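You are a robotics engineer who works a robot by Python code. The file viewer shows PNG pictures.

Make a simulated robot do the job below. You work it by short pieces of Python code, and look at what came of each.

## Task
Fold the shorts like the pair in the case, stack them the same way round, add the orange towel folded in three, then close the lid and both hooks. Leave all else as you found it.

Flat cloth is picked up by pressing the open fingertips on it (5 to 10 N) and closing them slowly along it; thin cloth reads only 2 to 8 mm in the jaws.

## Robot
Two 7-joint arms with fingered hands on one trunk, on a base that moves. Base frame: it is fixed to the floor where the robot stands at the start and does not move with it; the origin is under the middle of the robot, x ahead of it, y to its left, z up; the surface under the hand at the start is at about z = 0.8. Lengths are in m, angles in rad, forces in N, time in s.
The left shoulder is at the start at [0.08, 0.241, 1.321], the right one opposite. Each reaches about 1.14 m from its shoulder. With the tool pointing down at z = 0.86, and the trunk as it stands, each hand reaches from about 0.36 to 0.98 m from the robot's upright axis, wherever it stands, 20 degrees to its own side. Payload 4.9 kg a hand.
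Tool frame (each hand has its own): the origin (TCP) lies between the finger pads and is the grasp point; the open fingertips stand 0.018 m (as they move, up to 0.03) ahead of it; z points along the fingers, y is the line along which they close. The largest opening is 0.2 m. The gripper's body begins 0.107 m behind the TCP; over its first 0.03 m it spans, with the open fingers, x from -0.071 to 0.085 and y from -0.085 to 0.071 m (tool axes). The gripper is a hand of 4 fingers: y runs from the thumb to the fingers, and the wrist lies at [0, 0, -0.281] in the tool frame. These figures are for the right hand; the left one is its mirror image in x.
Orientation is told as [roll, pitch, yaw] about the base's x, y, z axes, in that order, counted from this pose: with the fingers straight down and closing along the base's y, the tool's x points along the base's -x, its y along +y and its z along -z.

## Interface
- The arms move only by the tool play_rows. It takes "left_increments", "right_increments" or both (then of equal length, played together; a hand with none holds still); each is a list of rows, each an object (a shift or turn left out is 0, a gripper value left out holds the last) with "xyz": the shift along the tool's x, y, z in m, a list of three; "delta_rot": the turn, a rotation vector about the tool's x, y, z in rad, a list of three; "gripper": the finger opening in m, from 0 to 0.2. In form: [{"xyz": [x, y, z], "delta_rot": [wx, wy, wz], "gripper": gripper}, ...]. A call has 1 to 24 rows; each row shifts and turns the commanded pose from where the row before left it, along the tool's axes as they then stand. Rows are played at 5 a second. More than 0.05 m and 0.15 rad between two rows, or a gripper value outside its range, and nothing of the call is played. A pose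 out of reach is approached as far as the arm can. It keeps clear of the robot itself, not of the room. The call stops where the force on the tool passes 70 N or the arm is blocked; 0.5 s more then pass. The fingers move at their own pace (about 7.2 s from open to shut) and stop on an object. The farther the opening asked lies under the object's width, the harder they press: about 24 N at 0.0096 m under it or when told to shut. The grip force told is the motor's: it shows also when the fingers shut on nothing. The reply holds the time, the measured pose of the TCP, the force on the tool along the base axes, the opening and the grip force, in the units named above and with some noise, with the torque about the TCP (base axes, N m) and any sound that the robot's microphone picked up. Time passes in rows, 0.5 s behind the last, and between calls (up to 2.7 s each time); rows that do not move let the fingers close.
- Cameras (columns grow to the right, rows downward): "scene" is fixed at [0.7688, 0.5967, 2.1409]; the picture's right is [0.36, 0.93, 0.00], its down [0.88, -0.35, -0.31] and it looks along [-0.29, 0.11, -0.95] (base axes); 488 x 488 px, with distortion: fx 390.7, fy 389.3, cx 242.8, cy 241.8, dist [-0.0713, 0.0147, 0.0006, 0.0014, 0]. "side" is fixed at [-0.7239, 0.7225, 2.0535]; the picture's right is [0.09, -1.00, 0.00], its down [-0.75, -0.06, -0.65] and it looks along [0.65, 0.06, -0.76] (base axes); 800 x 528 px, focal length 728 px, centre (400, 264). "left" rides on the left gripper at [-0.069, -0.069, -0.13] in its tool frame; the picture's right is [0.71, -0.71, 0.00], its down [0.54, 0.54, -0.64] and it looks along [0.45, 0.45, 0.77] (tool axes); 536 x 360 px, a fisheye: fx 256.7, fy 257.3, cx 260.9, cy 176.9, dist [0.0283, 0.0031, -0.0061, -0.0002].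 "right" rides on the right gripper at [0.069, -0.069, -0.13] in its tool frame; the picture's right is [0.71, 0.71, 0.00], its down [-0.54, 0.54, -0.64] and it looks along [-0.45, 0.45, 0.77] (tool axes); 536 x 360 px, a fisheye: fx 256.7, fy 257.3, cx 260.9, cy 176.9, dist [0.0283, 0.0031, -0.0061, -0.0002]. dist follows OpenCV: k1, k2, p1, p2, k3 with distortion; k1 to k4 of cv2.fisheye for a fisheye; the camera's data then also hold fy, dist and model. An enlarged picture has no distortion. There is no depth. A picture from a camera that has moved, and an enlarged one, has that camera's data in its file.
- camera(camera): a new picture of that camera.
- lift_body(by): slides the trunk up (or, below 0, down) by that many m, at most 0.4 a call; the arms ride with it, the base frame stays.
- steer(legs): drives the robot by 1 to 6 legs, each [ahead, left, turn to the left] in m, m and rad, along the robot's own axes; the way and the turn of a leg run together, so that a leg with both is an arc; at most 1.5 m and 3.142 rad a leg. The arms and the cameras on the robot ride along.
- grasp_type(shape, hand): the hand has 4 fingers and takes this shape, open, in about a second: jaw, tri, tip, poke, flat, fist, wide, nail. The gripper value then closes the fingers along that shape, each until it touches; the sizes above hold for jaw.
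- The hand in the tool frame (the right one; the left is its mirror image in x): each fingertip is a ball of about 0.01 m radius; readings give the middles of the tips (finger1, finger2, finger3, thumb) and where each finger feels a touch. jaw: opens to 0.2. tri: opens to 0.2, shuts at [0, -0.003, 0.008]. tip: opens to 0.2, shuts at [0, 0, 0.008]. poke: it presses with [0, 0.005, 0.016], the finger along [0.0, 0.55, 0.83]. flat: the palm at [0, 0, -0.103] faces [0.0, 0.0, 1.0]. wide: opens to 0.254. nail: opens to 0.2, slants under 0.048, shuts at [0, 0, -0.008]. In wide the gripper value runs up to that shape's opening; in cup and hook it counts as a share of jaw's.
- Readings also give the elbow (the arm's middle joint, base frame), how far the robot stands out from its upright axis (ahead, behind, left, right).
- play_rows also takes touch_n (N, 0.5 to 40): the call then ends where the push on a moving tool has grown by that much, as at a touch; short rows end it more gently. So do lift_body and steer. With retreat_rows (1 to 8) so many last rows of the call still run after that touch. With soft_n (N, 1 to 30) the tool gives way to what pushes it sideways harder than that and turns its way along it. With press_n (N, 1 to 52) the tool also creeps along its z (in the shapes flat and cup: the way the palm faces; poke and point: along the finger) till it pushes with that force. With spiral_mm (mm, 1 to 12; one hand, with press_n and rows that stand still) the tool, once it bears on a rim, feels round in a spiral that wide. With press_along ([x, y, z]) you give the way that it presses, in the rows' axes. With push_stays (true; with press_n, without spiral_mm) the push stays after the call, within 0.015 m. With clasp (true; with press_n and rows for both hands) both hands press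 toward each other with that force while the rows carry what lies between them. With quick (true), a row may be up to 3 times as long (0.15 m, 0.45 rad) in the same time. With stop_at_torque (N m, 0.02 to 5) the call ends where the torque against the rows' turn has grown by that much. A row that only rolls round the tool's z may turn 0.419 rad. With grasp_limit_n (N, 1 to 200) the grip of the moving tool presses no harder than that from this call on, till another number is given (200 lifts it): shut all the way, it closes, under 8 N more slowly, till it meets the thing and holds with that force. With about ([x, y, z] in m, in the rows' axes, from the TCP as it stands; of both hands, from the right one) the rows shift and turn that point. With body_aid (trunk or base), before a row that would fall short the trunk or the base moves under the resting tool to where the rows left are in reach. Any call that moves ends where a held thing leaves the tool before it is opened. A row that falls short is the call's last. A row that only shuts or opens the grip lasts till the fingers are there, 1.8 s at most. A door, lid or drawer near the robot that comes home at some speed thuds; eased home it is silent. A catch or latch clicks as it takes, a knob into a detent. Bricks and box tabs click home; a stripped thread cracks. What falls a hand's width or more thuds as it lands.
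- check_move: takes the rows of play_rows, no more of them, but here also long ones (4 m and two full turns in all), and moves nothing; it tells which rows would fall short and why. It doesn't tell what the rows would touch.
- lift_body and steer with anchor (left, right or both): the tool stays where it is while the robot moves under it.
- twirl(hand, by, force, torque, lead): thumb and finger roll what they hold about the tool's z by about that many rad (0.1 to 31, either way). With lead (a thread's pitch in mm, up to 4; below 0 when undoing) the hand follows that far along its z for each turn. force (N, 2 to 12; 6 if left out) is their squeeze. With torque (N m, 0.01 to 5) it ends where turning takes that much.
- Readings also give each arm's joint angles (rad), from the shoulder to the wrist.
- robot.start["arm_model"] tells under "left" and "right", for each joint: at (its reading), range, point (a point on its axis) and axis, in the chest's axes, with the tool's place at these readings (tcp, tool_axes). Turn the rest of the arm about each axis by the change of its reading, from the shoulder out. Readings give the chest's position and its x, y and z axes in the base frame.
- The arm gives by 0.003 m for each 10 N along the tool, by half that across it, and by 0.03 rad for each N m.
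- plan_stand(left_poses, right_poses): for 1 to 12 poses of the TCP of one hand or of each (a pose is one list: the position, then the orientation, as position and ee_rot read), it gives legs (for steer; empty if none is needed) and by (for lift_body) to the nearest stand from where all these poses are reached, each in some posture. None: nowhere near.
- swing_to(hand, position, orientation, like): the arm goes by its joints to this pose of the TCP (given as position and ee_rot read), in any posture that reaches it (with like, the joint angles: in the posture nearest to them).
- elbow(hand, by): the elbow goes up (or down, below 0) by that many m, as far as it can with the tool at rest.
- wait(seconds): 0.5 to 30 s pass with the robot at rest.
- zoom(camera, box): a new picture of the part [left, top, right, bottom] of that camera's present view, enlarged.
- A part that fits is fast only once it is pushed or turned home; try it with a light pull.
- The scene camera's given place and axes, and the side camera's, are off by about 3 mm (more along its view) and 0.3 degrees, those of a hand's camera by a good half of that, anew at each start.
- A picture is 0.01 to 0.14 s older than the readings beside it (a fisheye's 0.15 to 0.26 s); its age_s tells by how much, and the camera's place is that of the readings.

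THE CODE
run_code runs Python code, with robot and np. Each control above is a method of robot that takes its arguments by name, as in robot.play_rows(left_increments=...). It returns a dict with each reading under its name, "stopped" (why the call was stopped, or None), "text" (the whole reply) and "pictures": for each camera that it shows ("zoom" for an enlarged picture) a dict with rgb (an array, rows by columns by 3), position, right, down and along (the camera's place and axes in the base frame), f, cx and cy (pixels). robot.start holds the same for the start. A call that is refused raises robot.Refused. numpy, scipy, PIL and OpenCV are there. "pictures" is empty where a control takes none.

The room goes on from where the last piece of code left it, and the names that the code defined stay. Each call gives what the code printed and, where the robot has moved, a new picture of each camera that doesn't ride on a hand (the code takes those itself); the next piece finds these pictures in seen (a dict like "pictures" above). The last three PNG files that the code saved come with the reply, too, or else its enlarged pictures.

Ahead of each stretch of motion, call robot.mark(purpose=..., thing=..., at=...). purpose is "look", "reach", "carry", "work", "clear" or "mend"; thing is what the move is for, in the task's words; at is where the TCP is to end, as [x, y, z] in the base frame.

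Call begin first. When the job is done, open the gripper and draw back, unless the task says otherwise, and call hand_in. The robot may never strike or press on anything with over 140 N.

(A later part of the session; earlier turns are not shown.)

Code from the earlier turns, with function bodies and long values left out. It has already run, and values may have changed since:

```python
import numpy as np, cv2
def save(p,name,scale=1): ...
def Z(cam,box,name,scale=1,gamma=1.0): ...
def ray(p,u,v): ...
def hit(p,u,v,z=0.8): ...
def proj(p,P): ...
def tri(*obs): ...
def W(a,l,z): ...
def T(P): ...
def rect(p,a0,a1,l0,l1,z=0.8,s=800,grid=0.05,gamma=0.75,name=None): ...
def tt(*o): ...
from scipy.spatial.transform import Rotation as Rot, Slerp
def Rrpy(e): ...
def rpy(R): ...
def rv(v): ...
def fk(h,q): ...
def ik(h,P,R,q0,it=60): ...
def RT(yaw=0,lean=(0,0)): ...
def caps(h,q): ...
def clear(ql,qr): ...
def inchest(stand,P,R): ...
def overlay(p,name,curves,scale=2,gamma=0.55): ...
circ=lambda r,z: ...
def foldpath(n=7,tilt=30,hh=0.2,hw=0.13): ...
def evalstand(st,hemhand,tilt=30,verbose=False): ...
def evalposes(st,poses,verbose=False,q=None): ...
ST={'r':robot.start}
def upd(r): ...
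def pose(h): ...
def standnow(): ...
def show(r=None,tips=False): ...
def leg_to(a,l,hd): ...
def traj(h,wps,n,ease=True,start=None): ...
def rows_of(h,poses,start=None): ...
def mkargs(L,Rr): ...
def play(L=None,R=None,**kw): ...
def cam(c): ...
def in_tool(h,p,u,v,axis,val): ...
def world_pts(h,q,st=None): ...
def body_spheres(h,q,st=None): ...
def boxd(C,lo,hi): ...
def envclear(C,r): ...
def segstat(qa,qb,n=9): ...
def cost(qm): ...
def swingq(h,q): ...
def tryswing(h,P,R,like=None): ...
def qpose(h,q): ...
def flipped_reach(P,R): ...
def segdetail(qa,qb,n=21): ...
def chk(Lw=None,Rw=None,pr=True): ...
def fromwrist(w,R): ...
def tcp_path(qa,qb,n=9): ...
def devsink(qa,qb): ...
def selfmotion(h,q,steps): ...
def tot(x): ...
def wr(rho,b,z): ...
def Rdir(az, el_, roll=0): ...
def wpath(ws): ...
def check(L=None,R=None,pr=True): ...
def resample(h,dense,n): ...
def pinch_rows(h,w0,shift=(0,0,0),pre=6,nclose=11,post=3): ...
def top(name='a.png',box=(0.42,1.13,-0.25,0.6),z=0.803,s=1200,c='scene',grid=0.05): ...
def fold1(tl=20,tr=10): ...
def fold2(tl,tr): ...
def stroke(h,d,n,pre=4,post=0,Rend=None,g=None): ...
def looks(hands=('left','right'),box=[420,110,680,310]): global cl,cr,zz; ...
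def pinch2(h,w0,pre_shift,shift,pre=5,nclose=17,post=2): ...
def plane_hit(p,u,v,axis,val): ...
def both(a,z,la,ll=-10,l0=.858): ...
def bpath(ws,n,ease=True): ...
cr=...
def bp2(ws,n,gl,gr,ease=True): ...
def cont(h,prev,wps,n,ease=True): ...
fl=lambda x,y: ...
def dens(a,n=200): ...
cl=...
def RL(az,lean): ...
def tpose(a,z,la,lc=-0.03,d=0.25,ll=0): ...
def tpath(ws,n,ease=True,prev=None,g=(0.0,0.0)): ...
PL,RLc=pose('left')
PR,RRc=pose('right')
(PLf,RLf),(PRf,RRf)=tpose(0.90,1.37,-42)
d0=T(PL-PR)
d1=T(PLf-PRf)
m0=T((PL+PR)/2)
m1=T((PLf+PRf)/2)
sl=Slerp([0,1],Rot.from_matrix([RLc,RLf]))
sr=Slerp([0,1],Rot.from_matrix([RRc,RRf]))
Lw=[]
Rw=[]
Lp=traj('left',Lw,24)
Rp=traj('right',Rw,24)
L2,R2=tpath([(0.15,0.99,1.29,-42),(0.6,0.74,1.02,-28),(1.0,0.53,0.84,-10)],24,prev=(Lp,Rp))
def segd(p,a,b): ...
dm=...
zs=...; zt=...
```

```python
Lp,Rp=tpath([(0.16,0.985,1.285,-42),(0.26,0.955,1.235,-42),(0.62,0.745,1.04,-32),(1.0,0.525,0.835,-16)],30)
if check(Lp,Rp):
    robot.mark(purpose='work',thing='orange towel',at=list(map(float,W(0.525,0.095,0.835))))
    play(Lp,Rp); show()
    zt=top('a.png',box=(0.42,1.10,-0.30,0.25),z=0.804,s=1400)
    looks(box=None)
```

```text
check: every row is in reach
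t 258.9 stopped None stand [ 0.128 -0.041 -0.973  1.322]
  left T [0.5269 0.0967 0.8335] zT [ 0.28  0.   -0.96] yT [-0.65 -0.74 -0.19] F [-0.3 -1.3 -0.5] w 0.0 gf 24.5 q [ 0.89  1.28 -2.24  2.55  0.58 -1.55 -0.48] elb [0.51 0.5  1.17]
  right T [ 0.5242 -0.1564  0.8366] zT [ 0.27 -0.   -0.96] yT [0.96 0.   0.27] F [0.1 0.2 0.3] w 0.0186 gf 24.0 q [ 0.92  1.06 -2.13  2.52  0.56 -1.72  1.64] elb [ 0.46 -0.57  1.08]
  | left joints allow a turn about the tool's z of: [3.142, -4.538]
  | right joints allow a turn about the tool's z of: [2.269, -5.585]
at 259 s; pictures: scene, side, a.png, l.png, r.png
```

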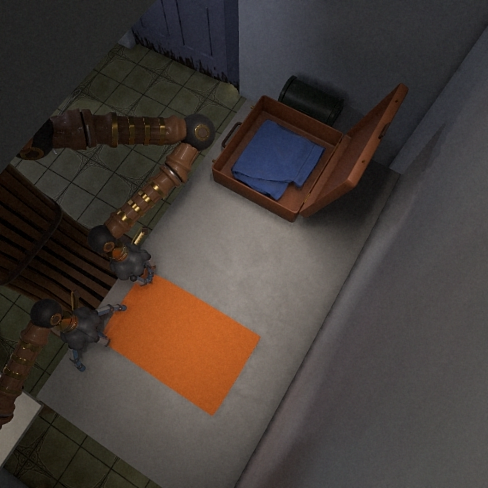

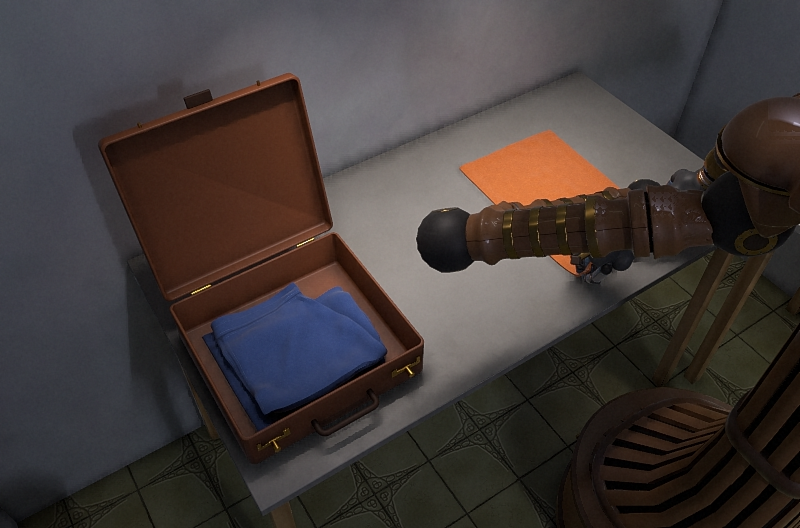

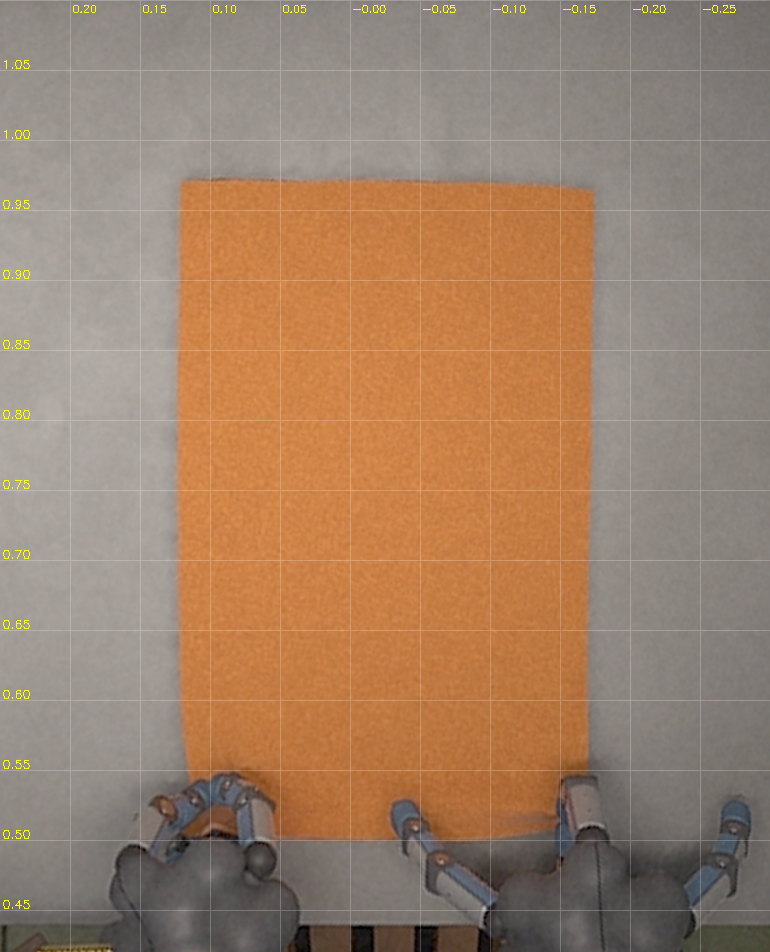

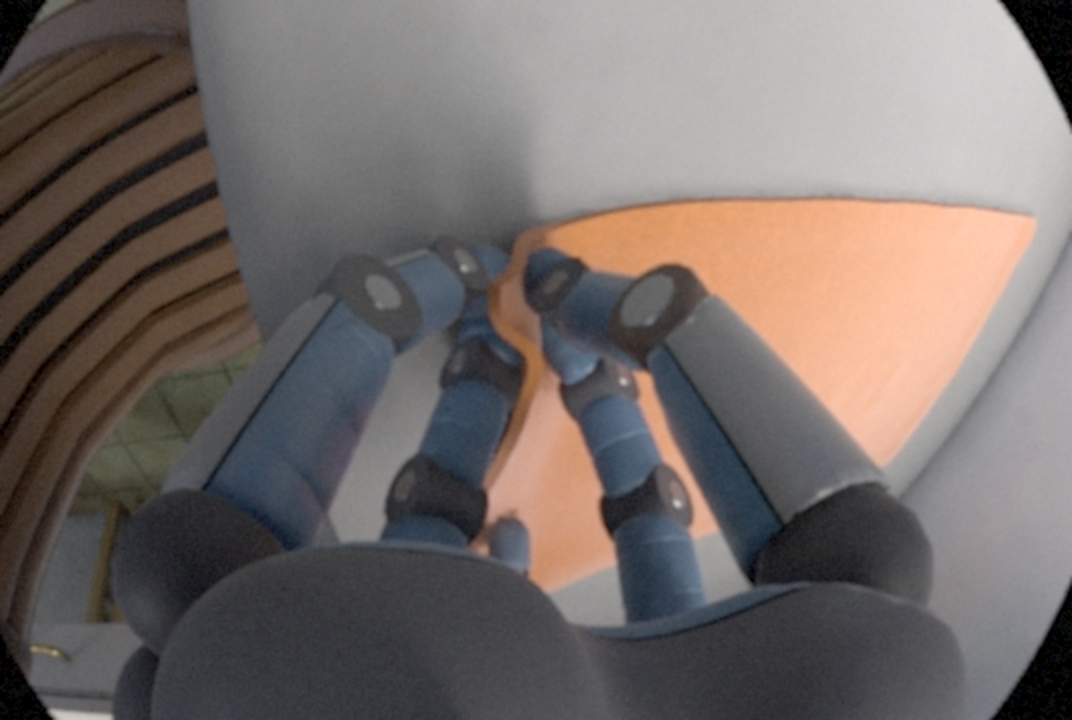

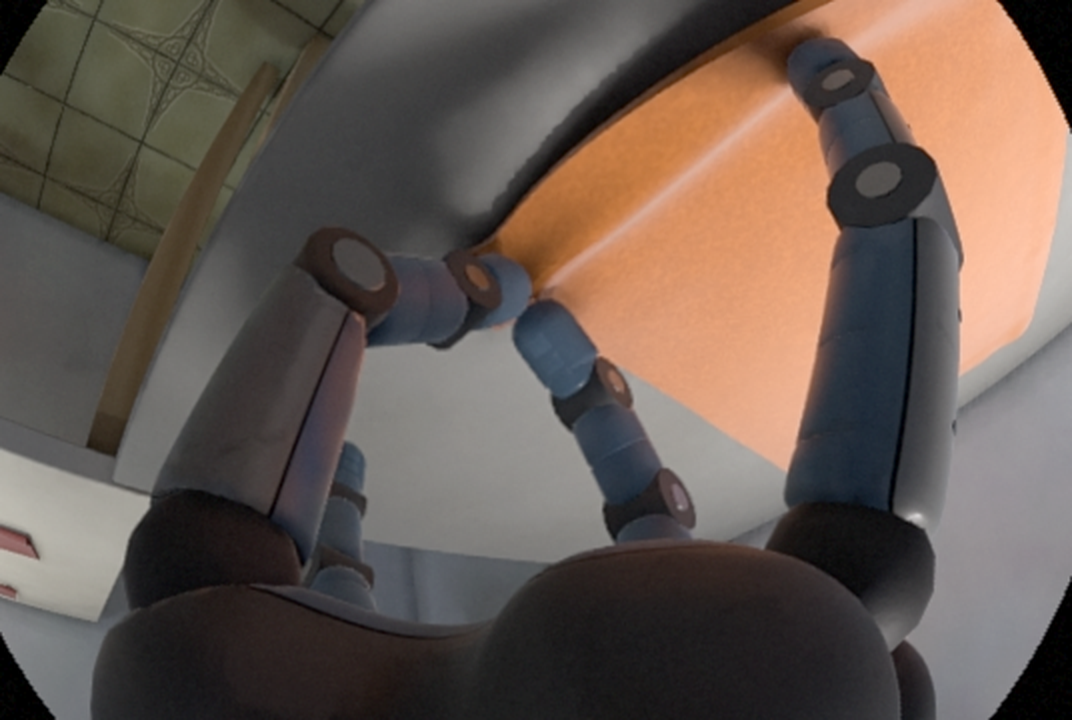

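```python
PL,RLc=pose('left');PR,RRc=pose('right')
L1=[(PL,RLc,0.105)]*6;R1=[(PR,RRc,0.06)]*6
L2=cont('left',L1,[(0.45,W(0.528,0.097,0.875),RT(-223,(-8,2)),0.105),(1.0,W(0.575,0.10,0.915),RT(-225,(0,8)),0.105)],10)
R2=cont('right',R1,[(0.45,W(0.526,-0.157,0.875),RT(-82,(-8,-2)),0.06),(1.0,W(0.575,-0.16,0.915),RT(-50,(0,-8)),0.06)],10)
if check(L1+L2,R1+R2):
    robot.mark(purpose='clear',thing='orange towel',at=list(map(float,W(0.575,0.10,0.915))))
    play(L1+L2,R1+R2)
    upd(robot.grasp_type(shape='jaw',hand='right')); show(tips=True)
    zt=top('a.png',box=(0.42,1.10,-0.30,0.25),z=0.804,s=1400)
    looks(box=None)
```

```text
check: every row is in reach
t 264.3 stopped None stand [ 0.128 -0.041 -0.973  1.322]
  left T [0.575  0.1002 0.9153] zT [ 0.   -0.14 -0.99] yT [-0.7 -0.7  0.1] F [-0.8 -0.7 -0.2] w 0.1055 gf 0.0 q [ 1.    1.43 -1.88  2.42  1.25 -1.34 -0.88] elb [0.49 0.54 1.25]
    tips [[-0.0624, -0.0001, 0.0083], [-0.0001, 0.0619, 0.0076], [0.0621, 0.0003, 0.0075], [0.0001, -0.0617, 0.0075]]
  right T [ 0.5751 -0.1603  0.915 ] zT [ 0.    0.14 -0.99] yT [0.77 0.63 0.09] F [-1.7  1.4 -1. ] w 0.1926 gf 0.2 q [ 0.93  1.28 -1.8   2.39  1.22 -1.49  0.77] elb [ 0.49 -0.61  1.18]
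    tips [[0.1107, -0.0003, 0.0078], [0.0, 0.1087, 0.0095], [-0.1109, 0.0005, 0.0079], [0.0005, -0.1082, 0.0085]]
at 264 s; pictures: scene, side, a.png, l.png, r.png
```

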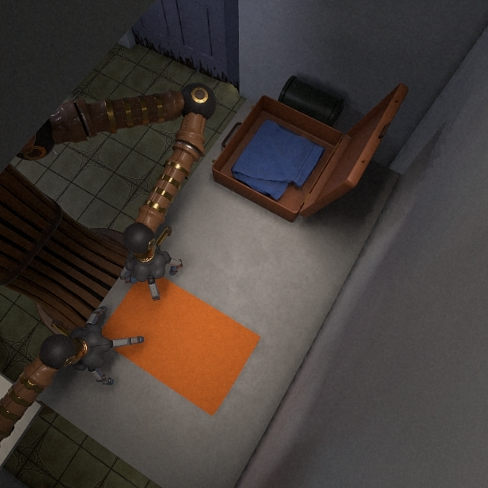

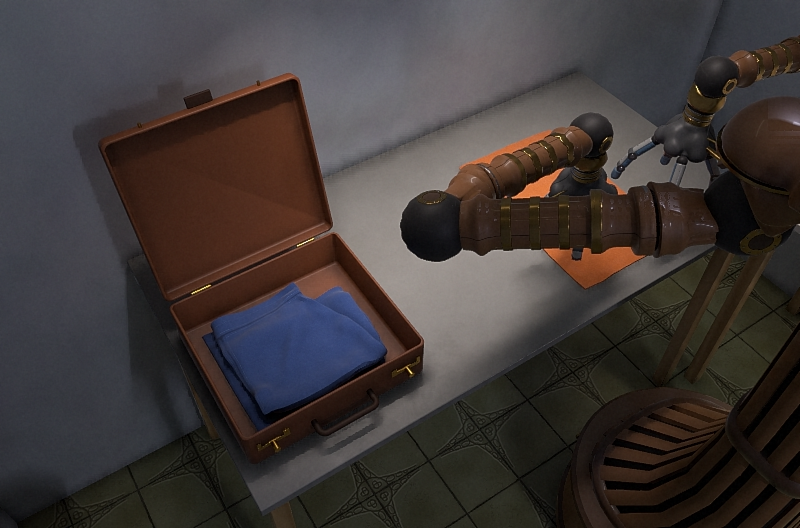

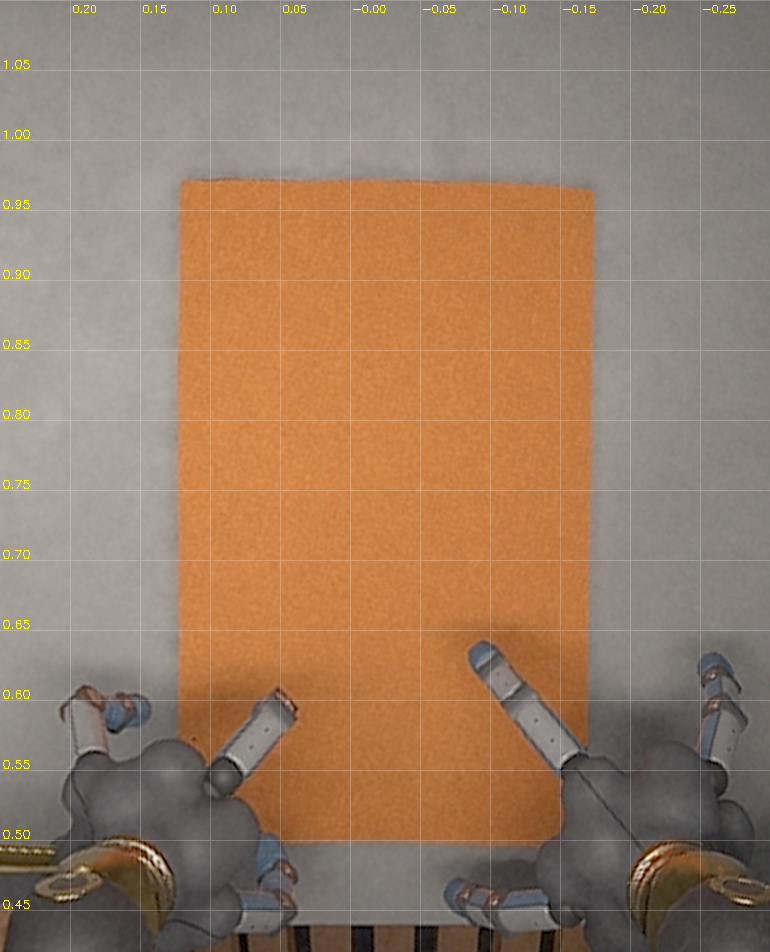

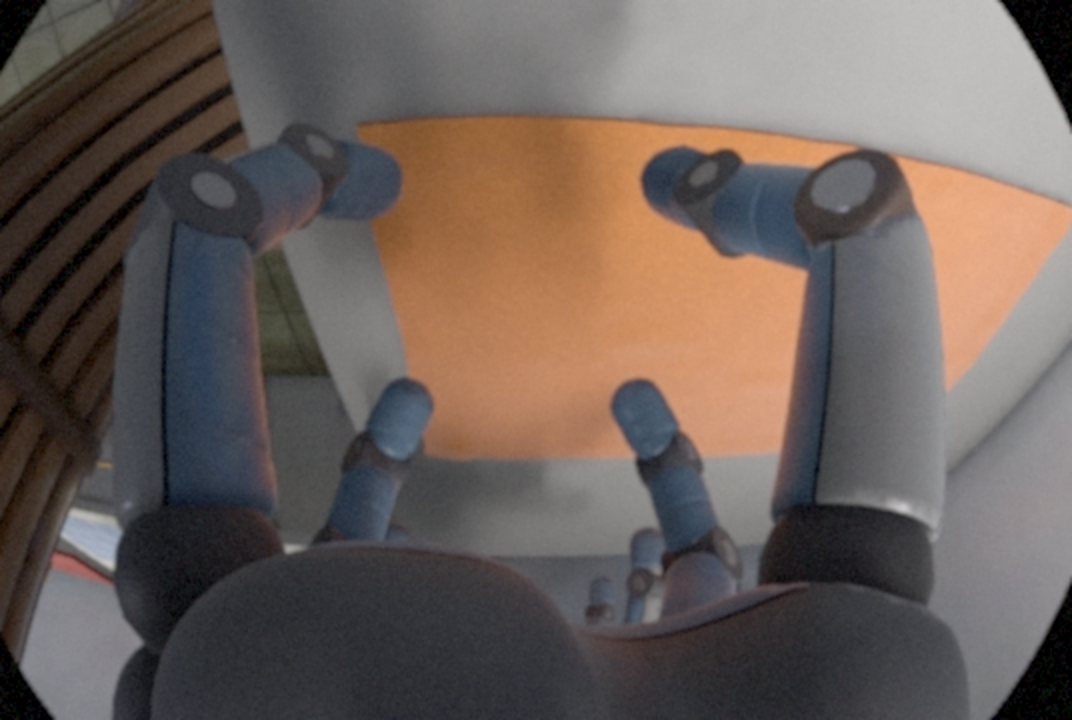

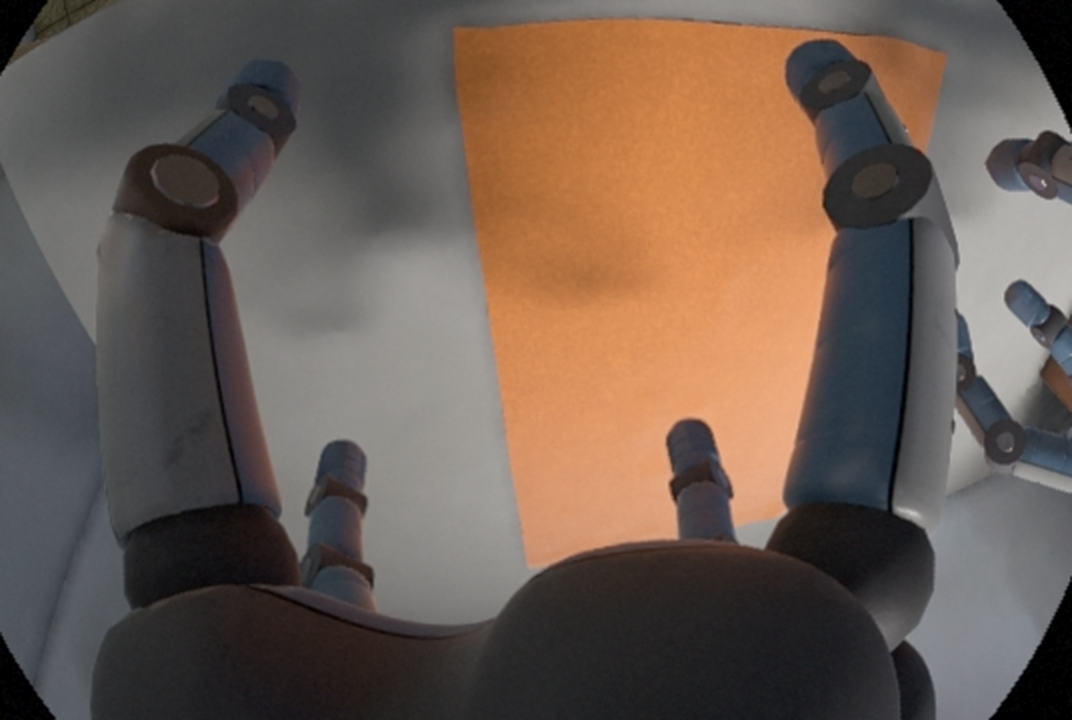

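```python
print('NR',T(hit(cr,454/2,28/2,0.804)).round(4),'NL',T(hit(cr,946/2,54/2,0.804)).round(4),T(hit(cl,358/2,125/2,0.804)).round(4),'FR',T(hit(cr,527/2,568/2,0.804)).round(4))
RqL=RT(-225,(0,10));RqR=RT(-45,(0,-10))
Lp=traj('left',[(0.7,W(0.650,0.060,0.865),RqL,0.105),(1.0,W(0.653,0.056,0.832),RqL,0.105)],17)
Rp=traj('right',[(0.7,W(0.645,-0.113,0.87),RqR,0.105),(1.0,W(0.649,-0.104,0.832),RqR,0.105)],17)
if check(Lp,Rp):
    robot.mark(purpose='reach',thing='orange towel',at=list(map(float,W(0.653,0.056,0.83))))
    play(Lp,Rp); show(tips=True)
    for h in('left','right'):
        P,R_=pose(h); print([T(P+R_@np.array(t)).round(4).tolist() for t in ST['r'][h+'_fingertips']])
    looks(box=None)
```

```text
NR [ 0.4914 -0.167   0.804 ] NL [0.4957 0.1252 0.804 ] [0.497  0.1227 0.804 ] FR [ 0.9591 -0.1744  0.804 ]
check: every row is in reach
t 268.1 stopped None stand [ 0.128 -0.041 -0.973  1.322]
  left T [0.6528 0.056  0.8319] zT [-0.01 -0.17 -0.99] yT [-0.71 -0.69  0.12] F [-1.3  1.3 -1. ] w 0.1055 gf 0.1 q [ 0.86  1.31 -1.94  2.12  1.19 -1.24 -1.  ] elb [0.53 0.49 1.19]
    tips [[-0.0624, -0.0001, 0.0083], [-0.0001, 0.0619, 0.0076], [0.0621, 0.0003, 0.0075], [0.0001, -0.0617, 0.0075]]
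  right T [ 0.6489 -0.1037  0.8318] zT [ 0.    0.17 -0.99] yT [0.71 0.7  0.12] F [-1.2  0.3 -0.2] w 0.1033 gf 0.0 q [ 0.77  1.19 -1.85  2.09  1.13 -1.36  0.58] elb [ 0.52 -0.55  1.15]
    tips [[0.062, -0.0001, 0.0086], [0.0002, 0.0616, 0.0077], [-0.0623, 0.0001, 0.0079], [0.0, -0.0618, 0.009]]
  | left joints allow a turn about the tool's z of: [2.094, -4.538]
  | right joints allow a turn about the tool's z of: [2.967, -3.84]
[[0.6089, 0.0984, 0.8164], [0.6087, 0.0119, 0.832], [0.6963, 0.0111, 0.8318], [0.6966, 0.0975, 0.8169]]
[[0.605, -0.0591, 0.8305], [0.6923, -0.0594, 0.8318], [0.693, -0.1457, 0.8168], [0.6052, -0.1453, 0.8153]]
at 268 s; pictures: scene, side, l.png, r.png
```

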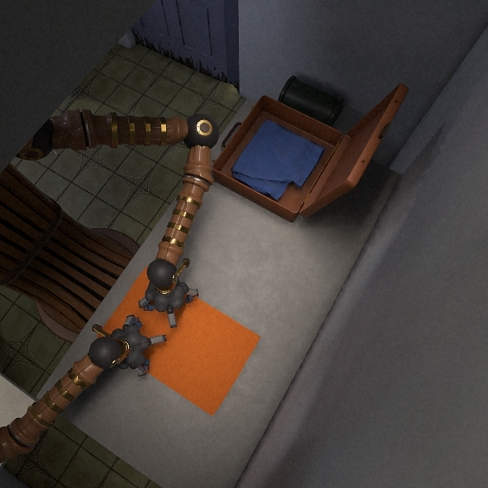

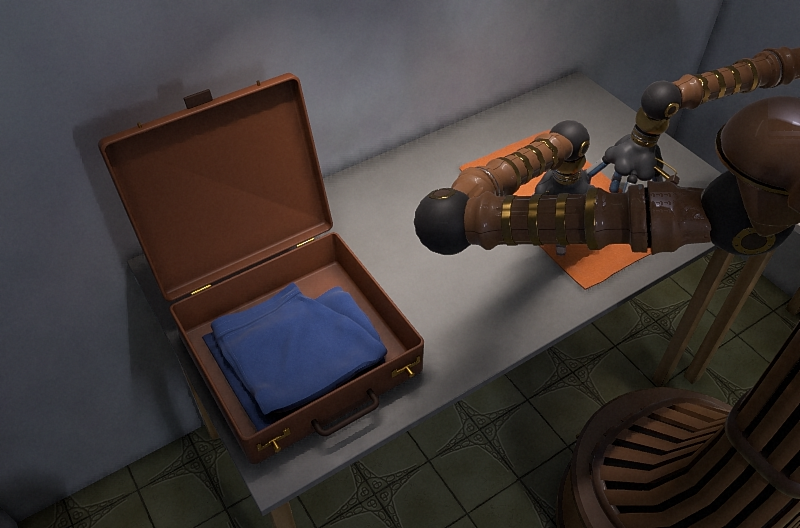

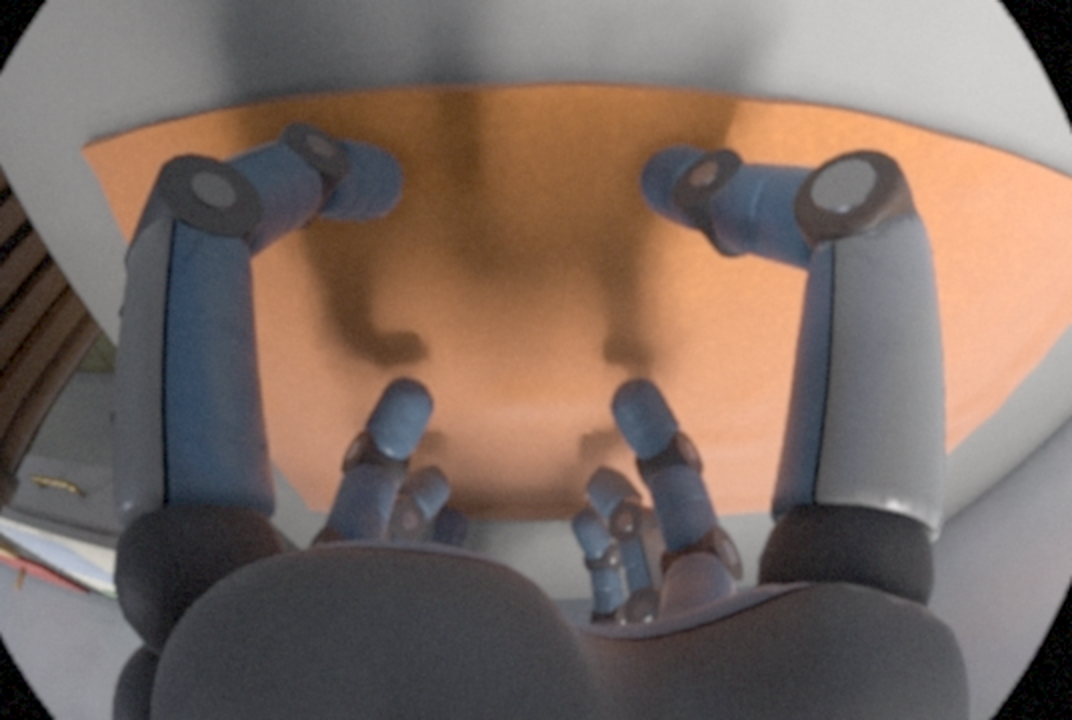

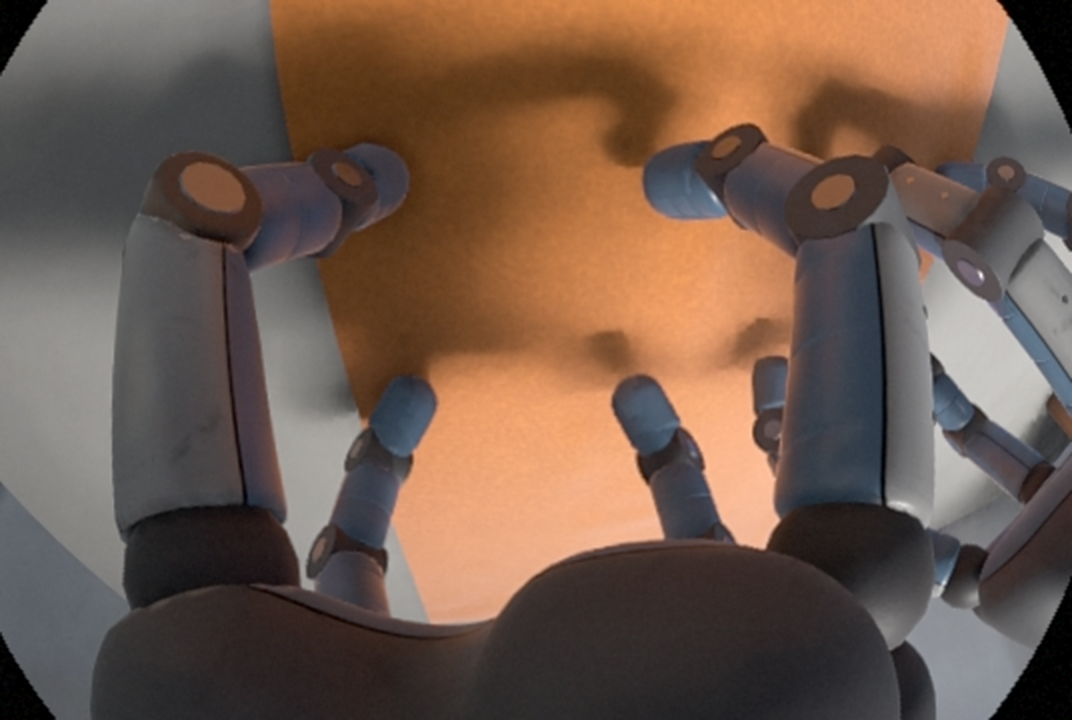

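```python
Lp=pinch2('left',0.105,(-0.001,0,-0.003),(0,0.032,-0.005),pre=4,nclose=19,post=1)
Rp=pinch2('right',0.104,(-0.001,0,-0.003),(0,-0.032,-0.005),pre=4,nclose=19,post=1)
robot.mark(purpose='work',thing='orange towel',at=list(map(float,W(0.652,0.088,0.822))))
play(Lp,Rp,press_n=7); show(tips=True)
looks(box=None)
zt=top('a.png',box=(0.42,1.10,-0.30,0.25),z=0.804,s=1400)
```

```text
t 273.3 stopped None stand [ 0.128 -0.041 -0.973  1.322]
  left T [0.6518 0.0836 0.8203] zT [-0.   -0.18 -0.98] yT [-0.71 -0.69  0.13] F [-2.3 -8.7 10.9] w 0.0281 gf 24.3 q [ 0.93  1.31 -1.97  2.12  1.18 -1.21 -1.07] elb [0.51 0.51 1.19]
    tips [[-0.013, 0.0013, 0.0017], [0.0034, 0.0145, 0.0027], [0.0079, 0.0008, -0.0015], [0.0002, -0.0148, 0.0035]]
  right T [ 0.6473 -0.1311  0.8164] zT [ 0.    0.18 -0.98] yT [0.71 0.7  0.13] F [-1.2  8.   9. ] w 0.0264 gf 24.1 q [ 0.84  1.18 -1.89  2.09  1.12 -1.33  0.51] elb [ 0.5  -0.57  1.14]
    tips [[0.0086, 0.0003, 0.0], [0.0008, 0.0111, 0.001], [-0.0076, 0.0007, 0.0001], [0.0005, -0.0115, 0.0005]]
  | left joints allow a turn about the tool's z of: [2.094, -4.538]
  | right joints allow a turn about the tool's z of: [2.967, -3.84]
at 273 s; pictures: scene, side, l.png, r.png, a.png
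```

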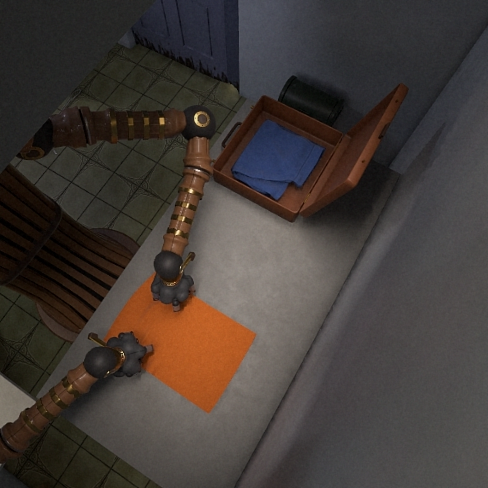

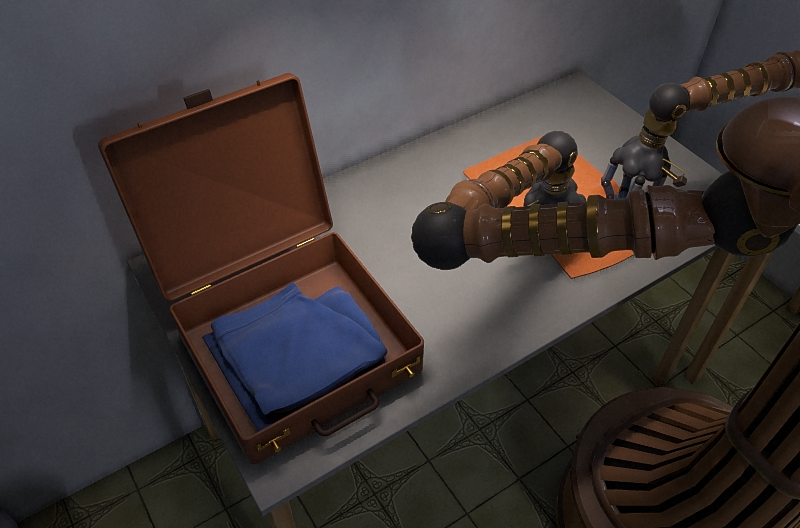

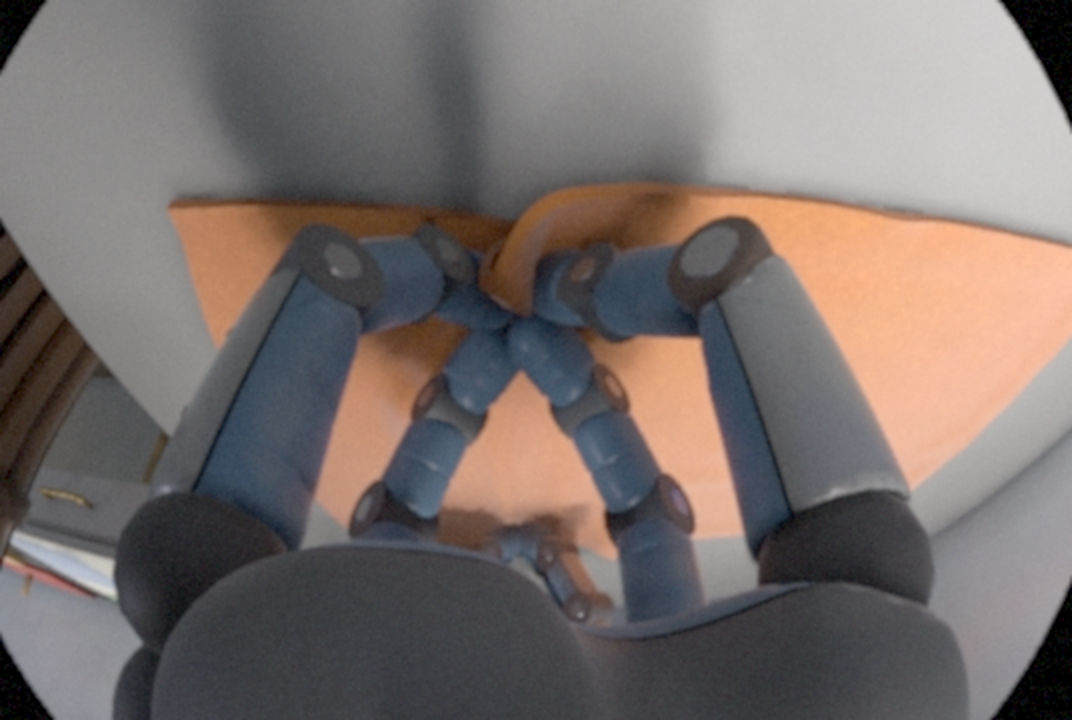

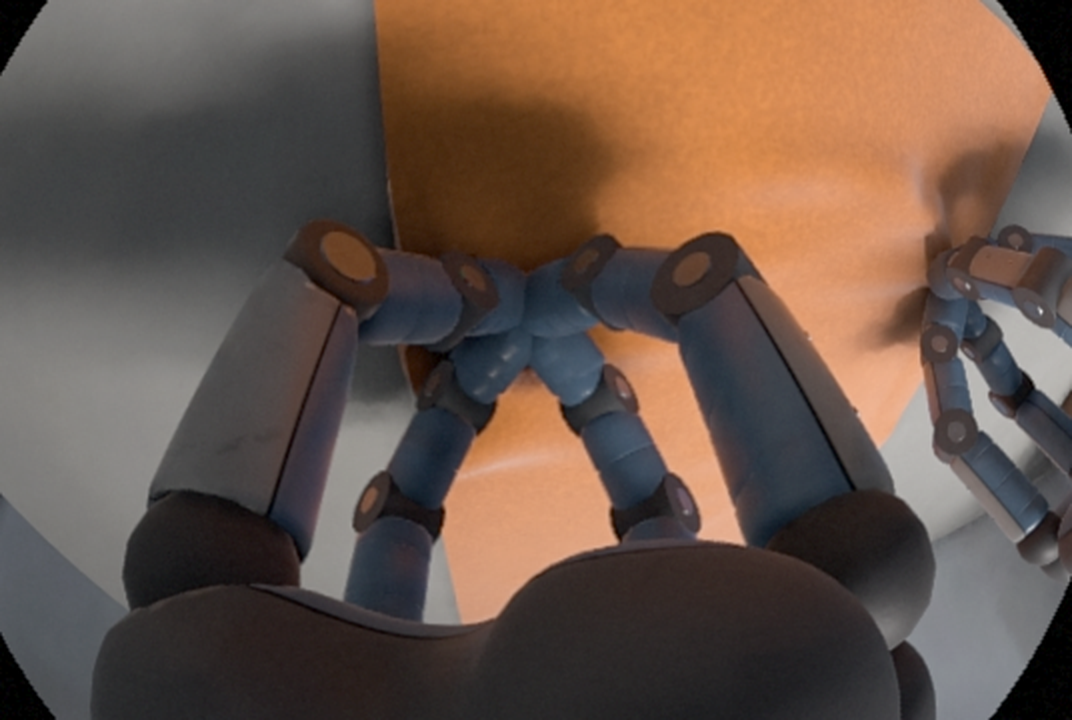

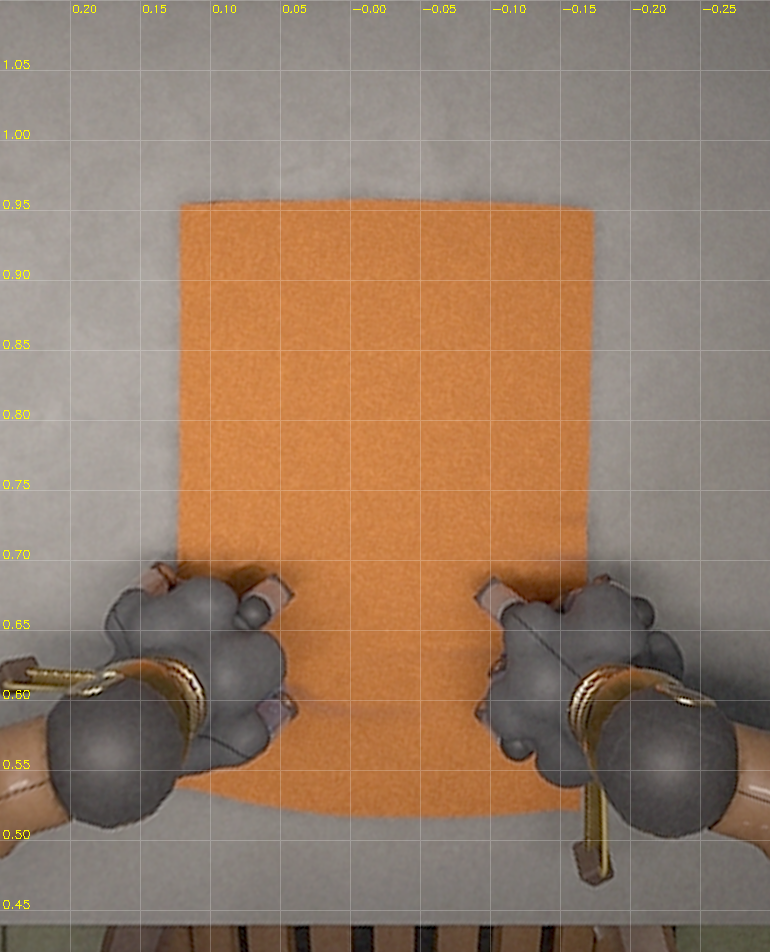

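```python
Lp=traj('left',[(1.0,W(0.655,0.079,0.872),RqL,0.0)],8)
Rp=traj('right',[(1.0,W(0.651,-0.127,0.869),RqR,0.0)],8)
play(Lp,Rp); show(tips=True)
looks(box=None)
zt=top('a.png',box=(0.42,1.10,-0.30,0.25),z=0.804,s=1400)
```

```text
t 274.7 stopped stopped in row 5 (right hand): the held thing left the tool; the commanded pose is now the measured one stand [ 0.128 -0.041 -0.973  1.322]
  left T [0.6539 0.0835 0.849 ] zT [-0.   -0.17 -0.99] yT [-0.71 -0.7   0.12] F [-2.2  1.4 -1.5] w 0.026 gf 23.8 q [ 0.92  1.34 -1.92  2.16  1.22 -1.25 -1.04] elb [0.51 0.52 1.21]
    tips [[-0.013, 0.0011, 0.0023], [0.0034, 0.0145, 0.0027], [0.007, 0.0, 0.0001], [0.0, -0.0164, 0.0041]]
  right T [ 0.6505 -0.1308  0.8466] zT [ 0.    0.17 -0.98] yT [0.71 0.7  0.12] F [-0.8  0.1  0.4] w 0.0143 gf 0.0 q [ 0.84  1.21 -1.84  2.12  1.16 -1.38  0.53] elb [ 0.51 -0.57  1.15]
    tips [[0.015, 0.0006, 0.0079], [-0.0001, 0.0161, 0.0077], [-0.0149, -0.0005, 0.0083], [0.0005, -0.0174, 0.0077]]
  | left joints allow a turn about the tool's z of: [2.094, -4.538]
  | right joints allow a turn about the tool's z of: [2.793, -3.665]
  | stopped in row 5 (right hand): the held thing left the tool; the commanded pose is now the measured one
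at 275 s; pictures: scene, side, l.png, r.png, a.png
```

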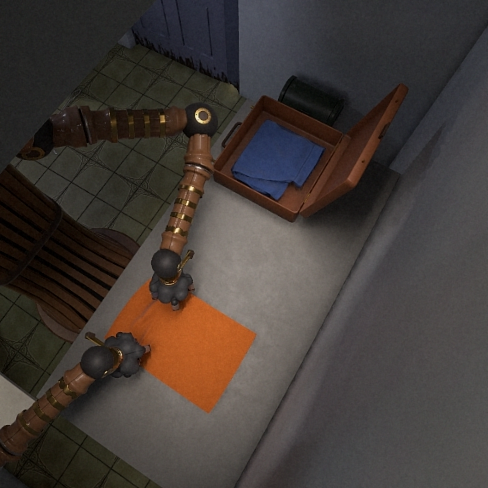

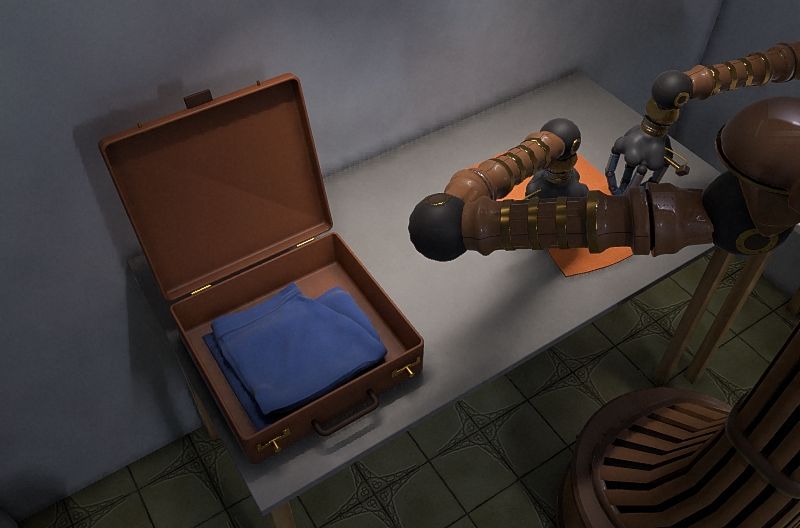

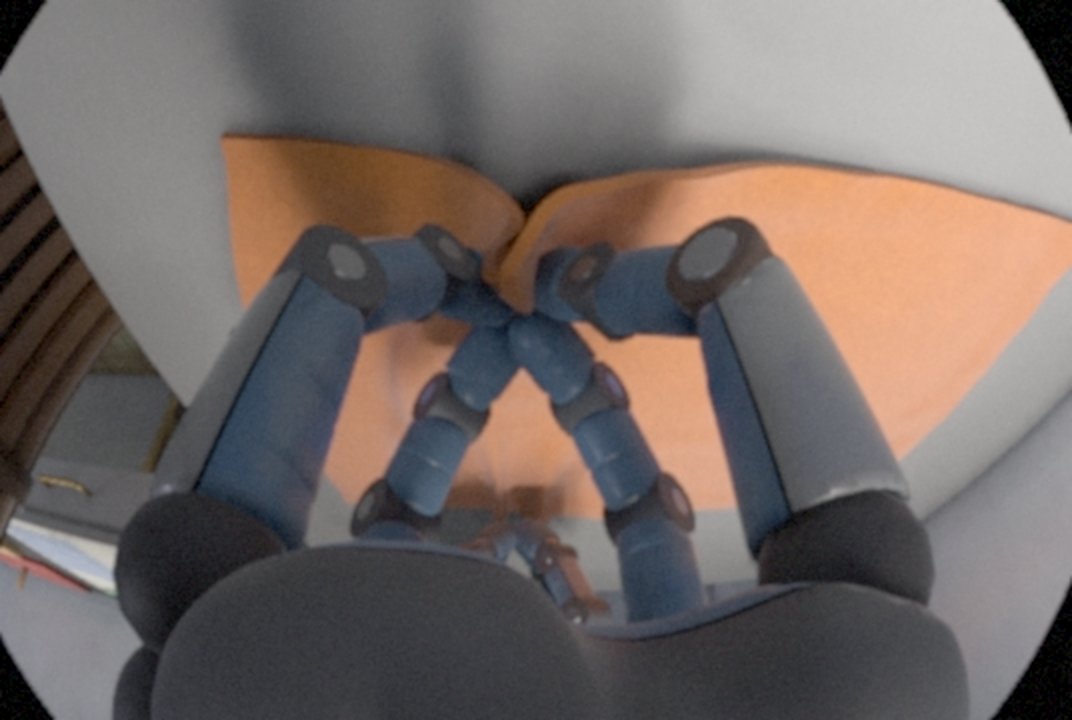

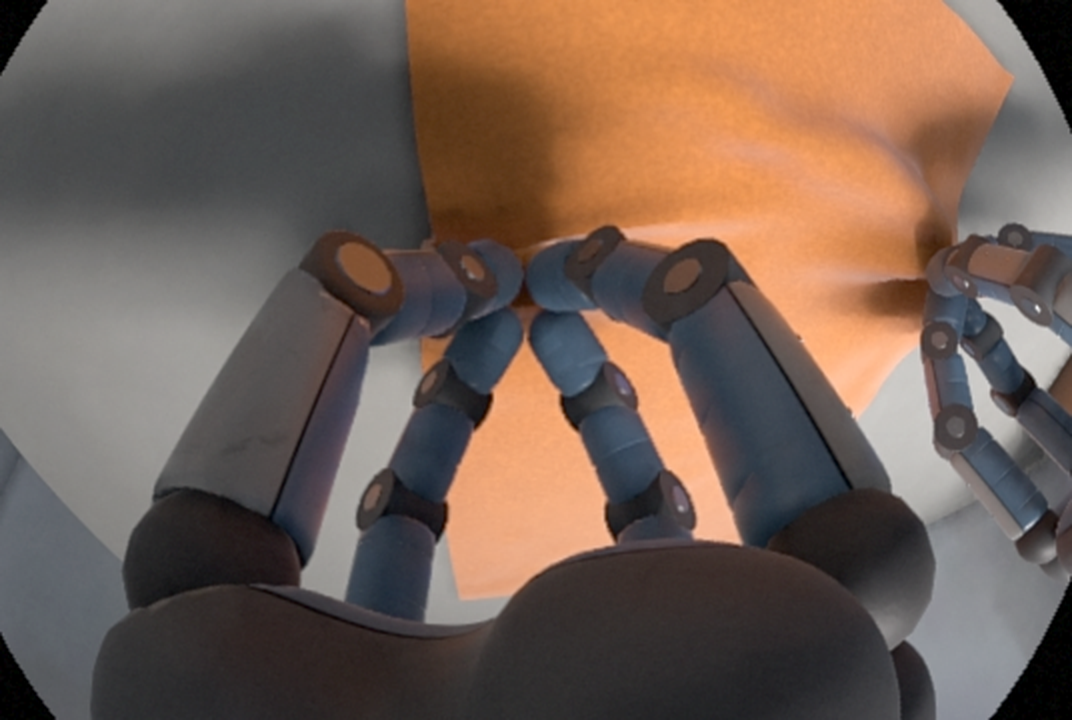

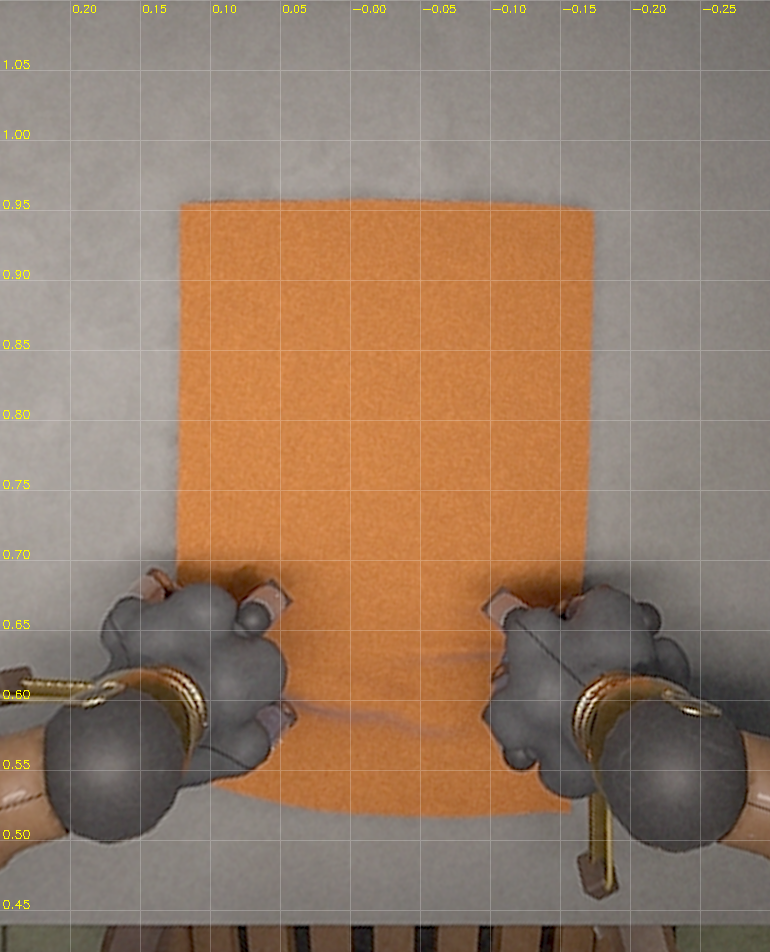

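```python
zr=robot.zoom(camera='right',box=[180,50,360,230])['pictures']['zoom']; save((255*(zr['rgb']/255.)**0.7).astype(np.uint8),'a.png',1.6)
zl=robot.zoom(camera='left',box=[190,60,340,210])['pictures']['zoom']; save((255*(zl['rgb']/255.)**0.6).astype(np.uint8),'b.png',1.6)
zt=Z('scene',[95,270,215,390],'c.png',2,0.6)
```

```text
at 275 s; pictures: a.png, b.png, c.png
```

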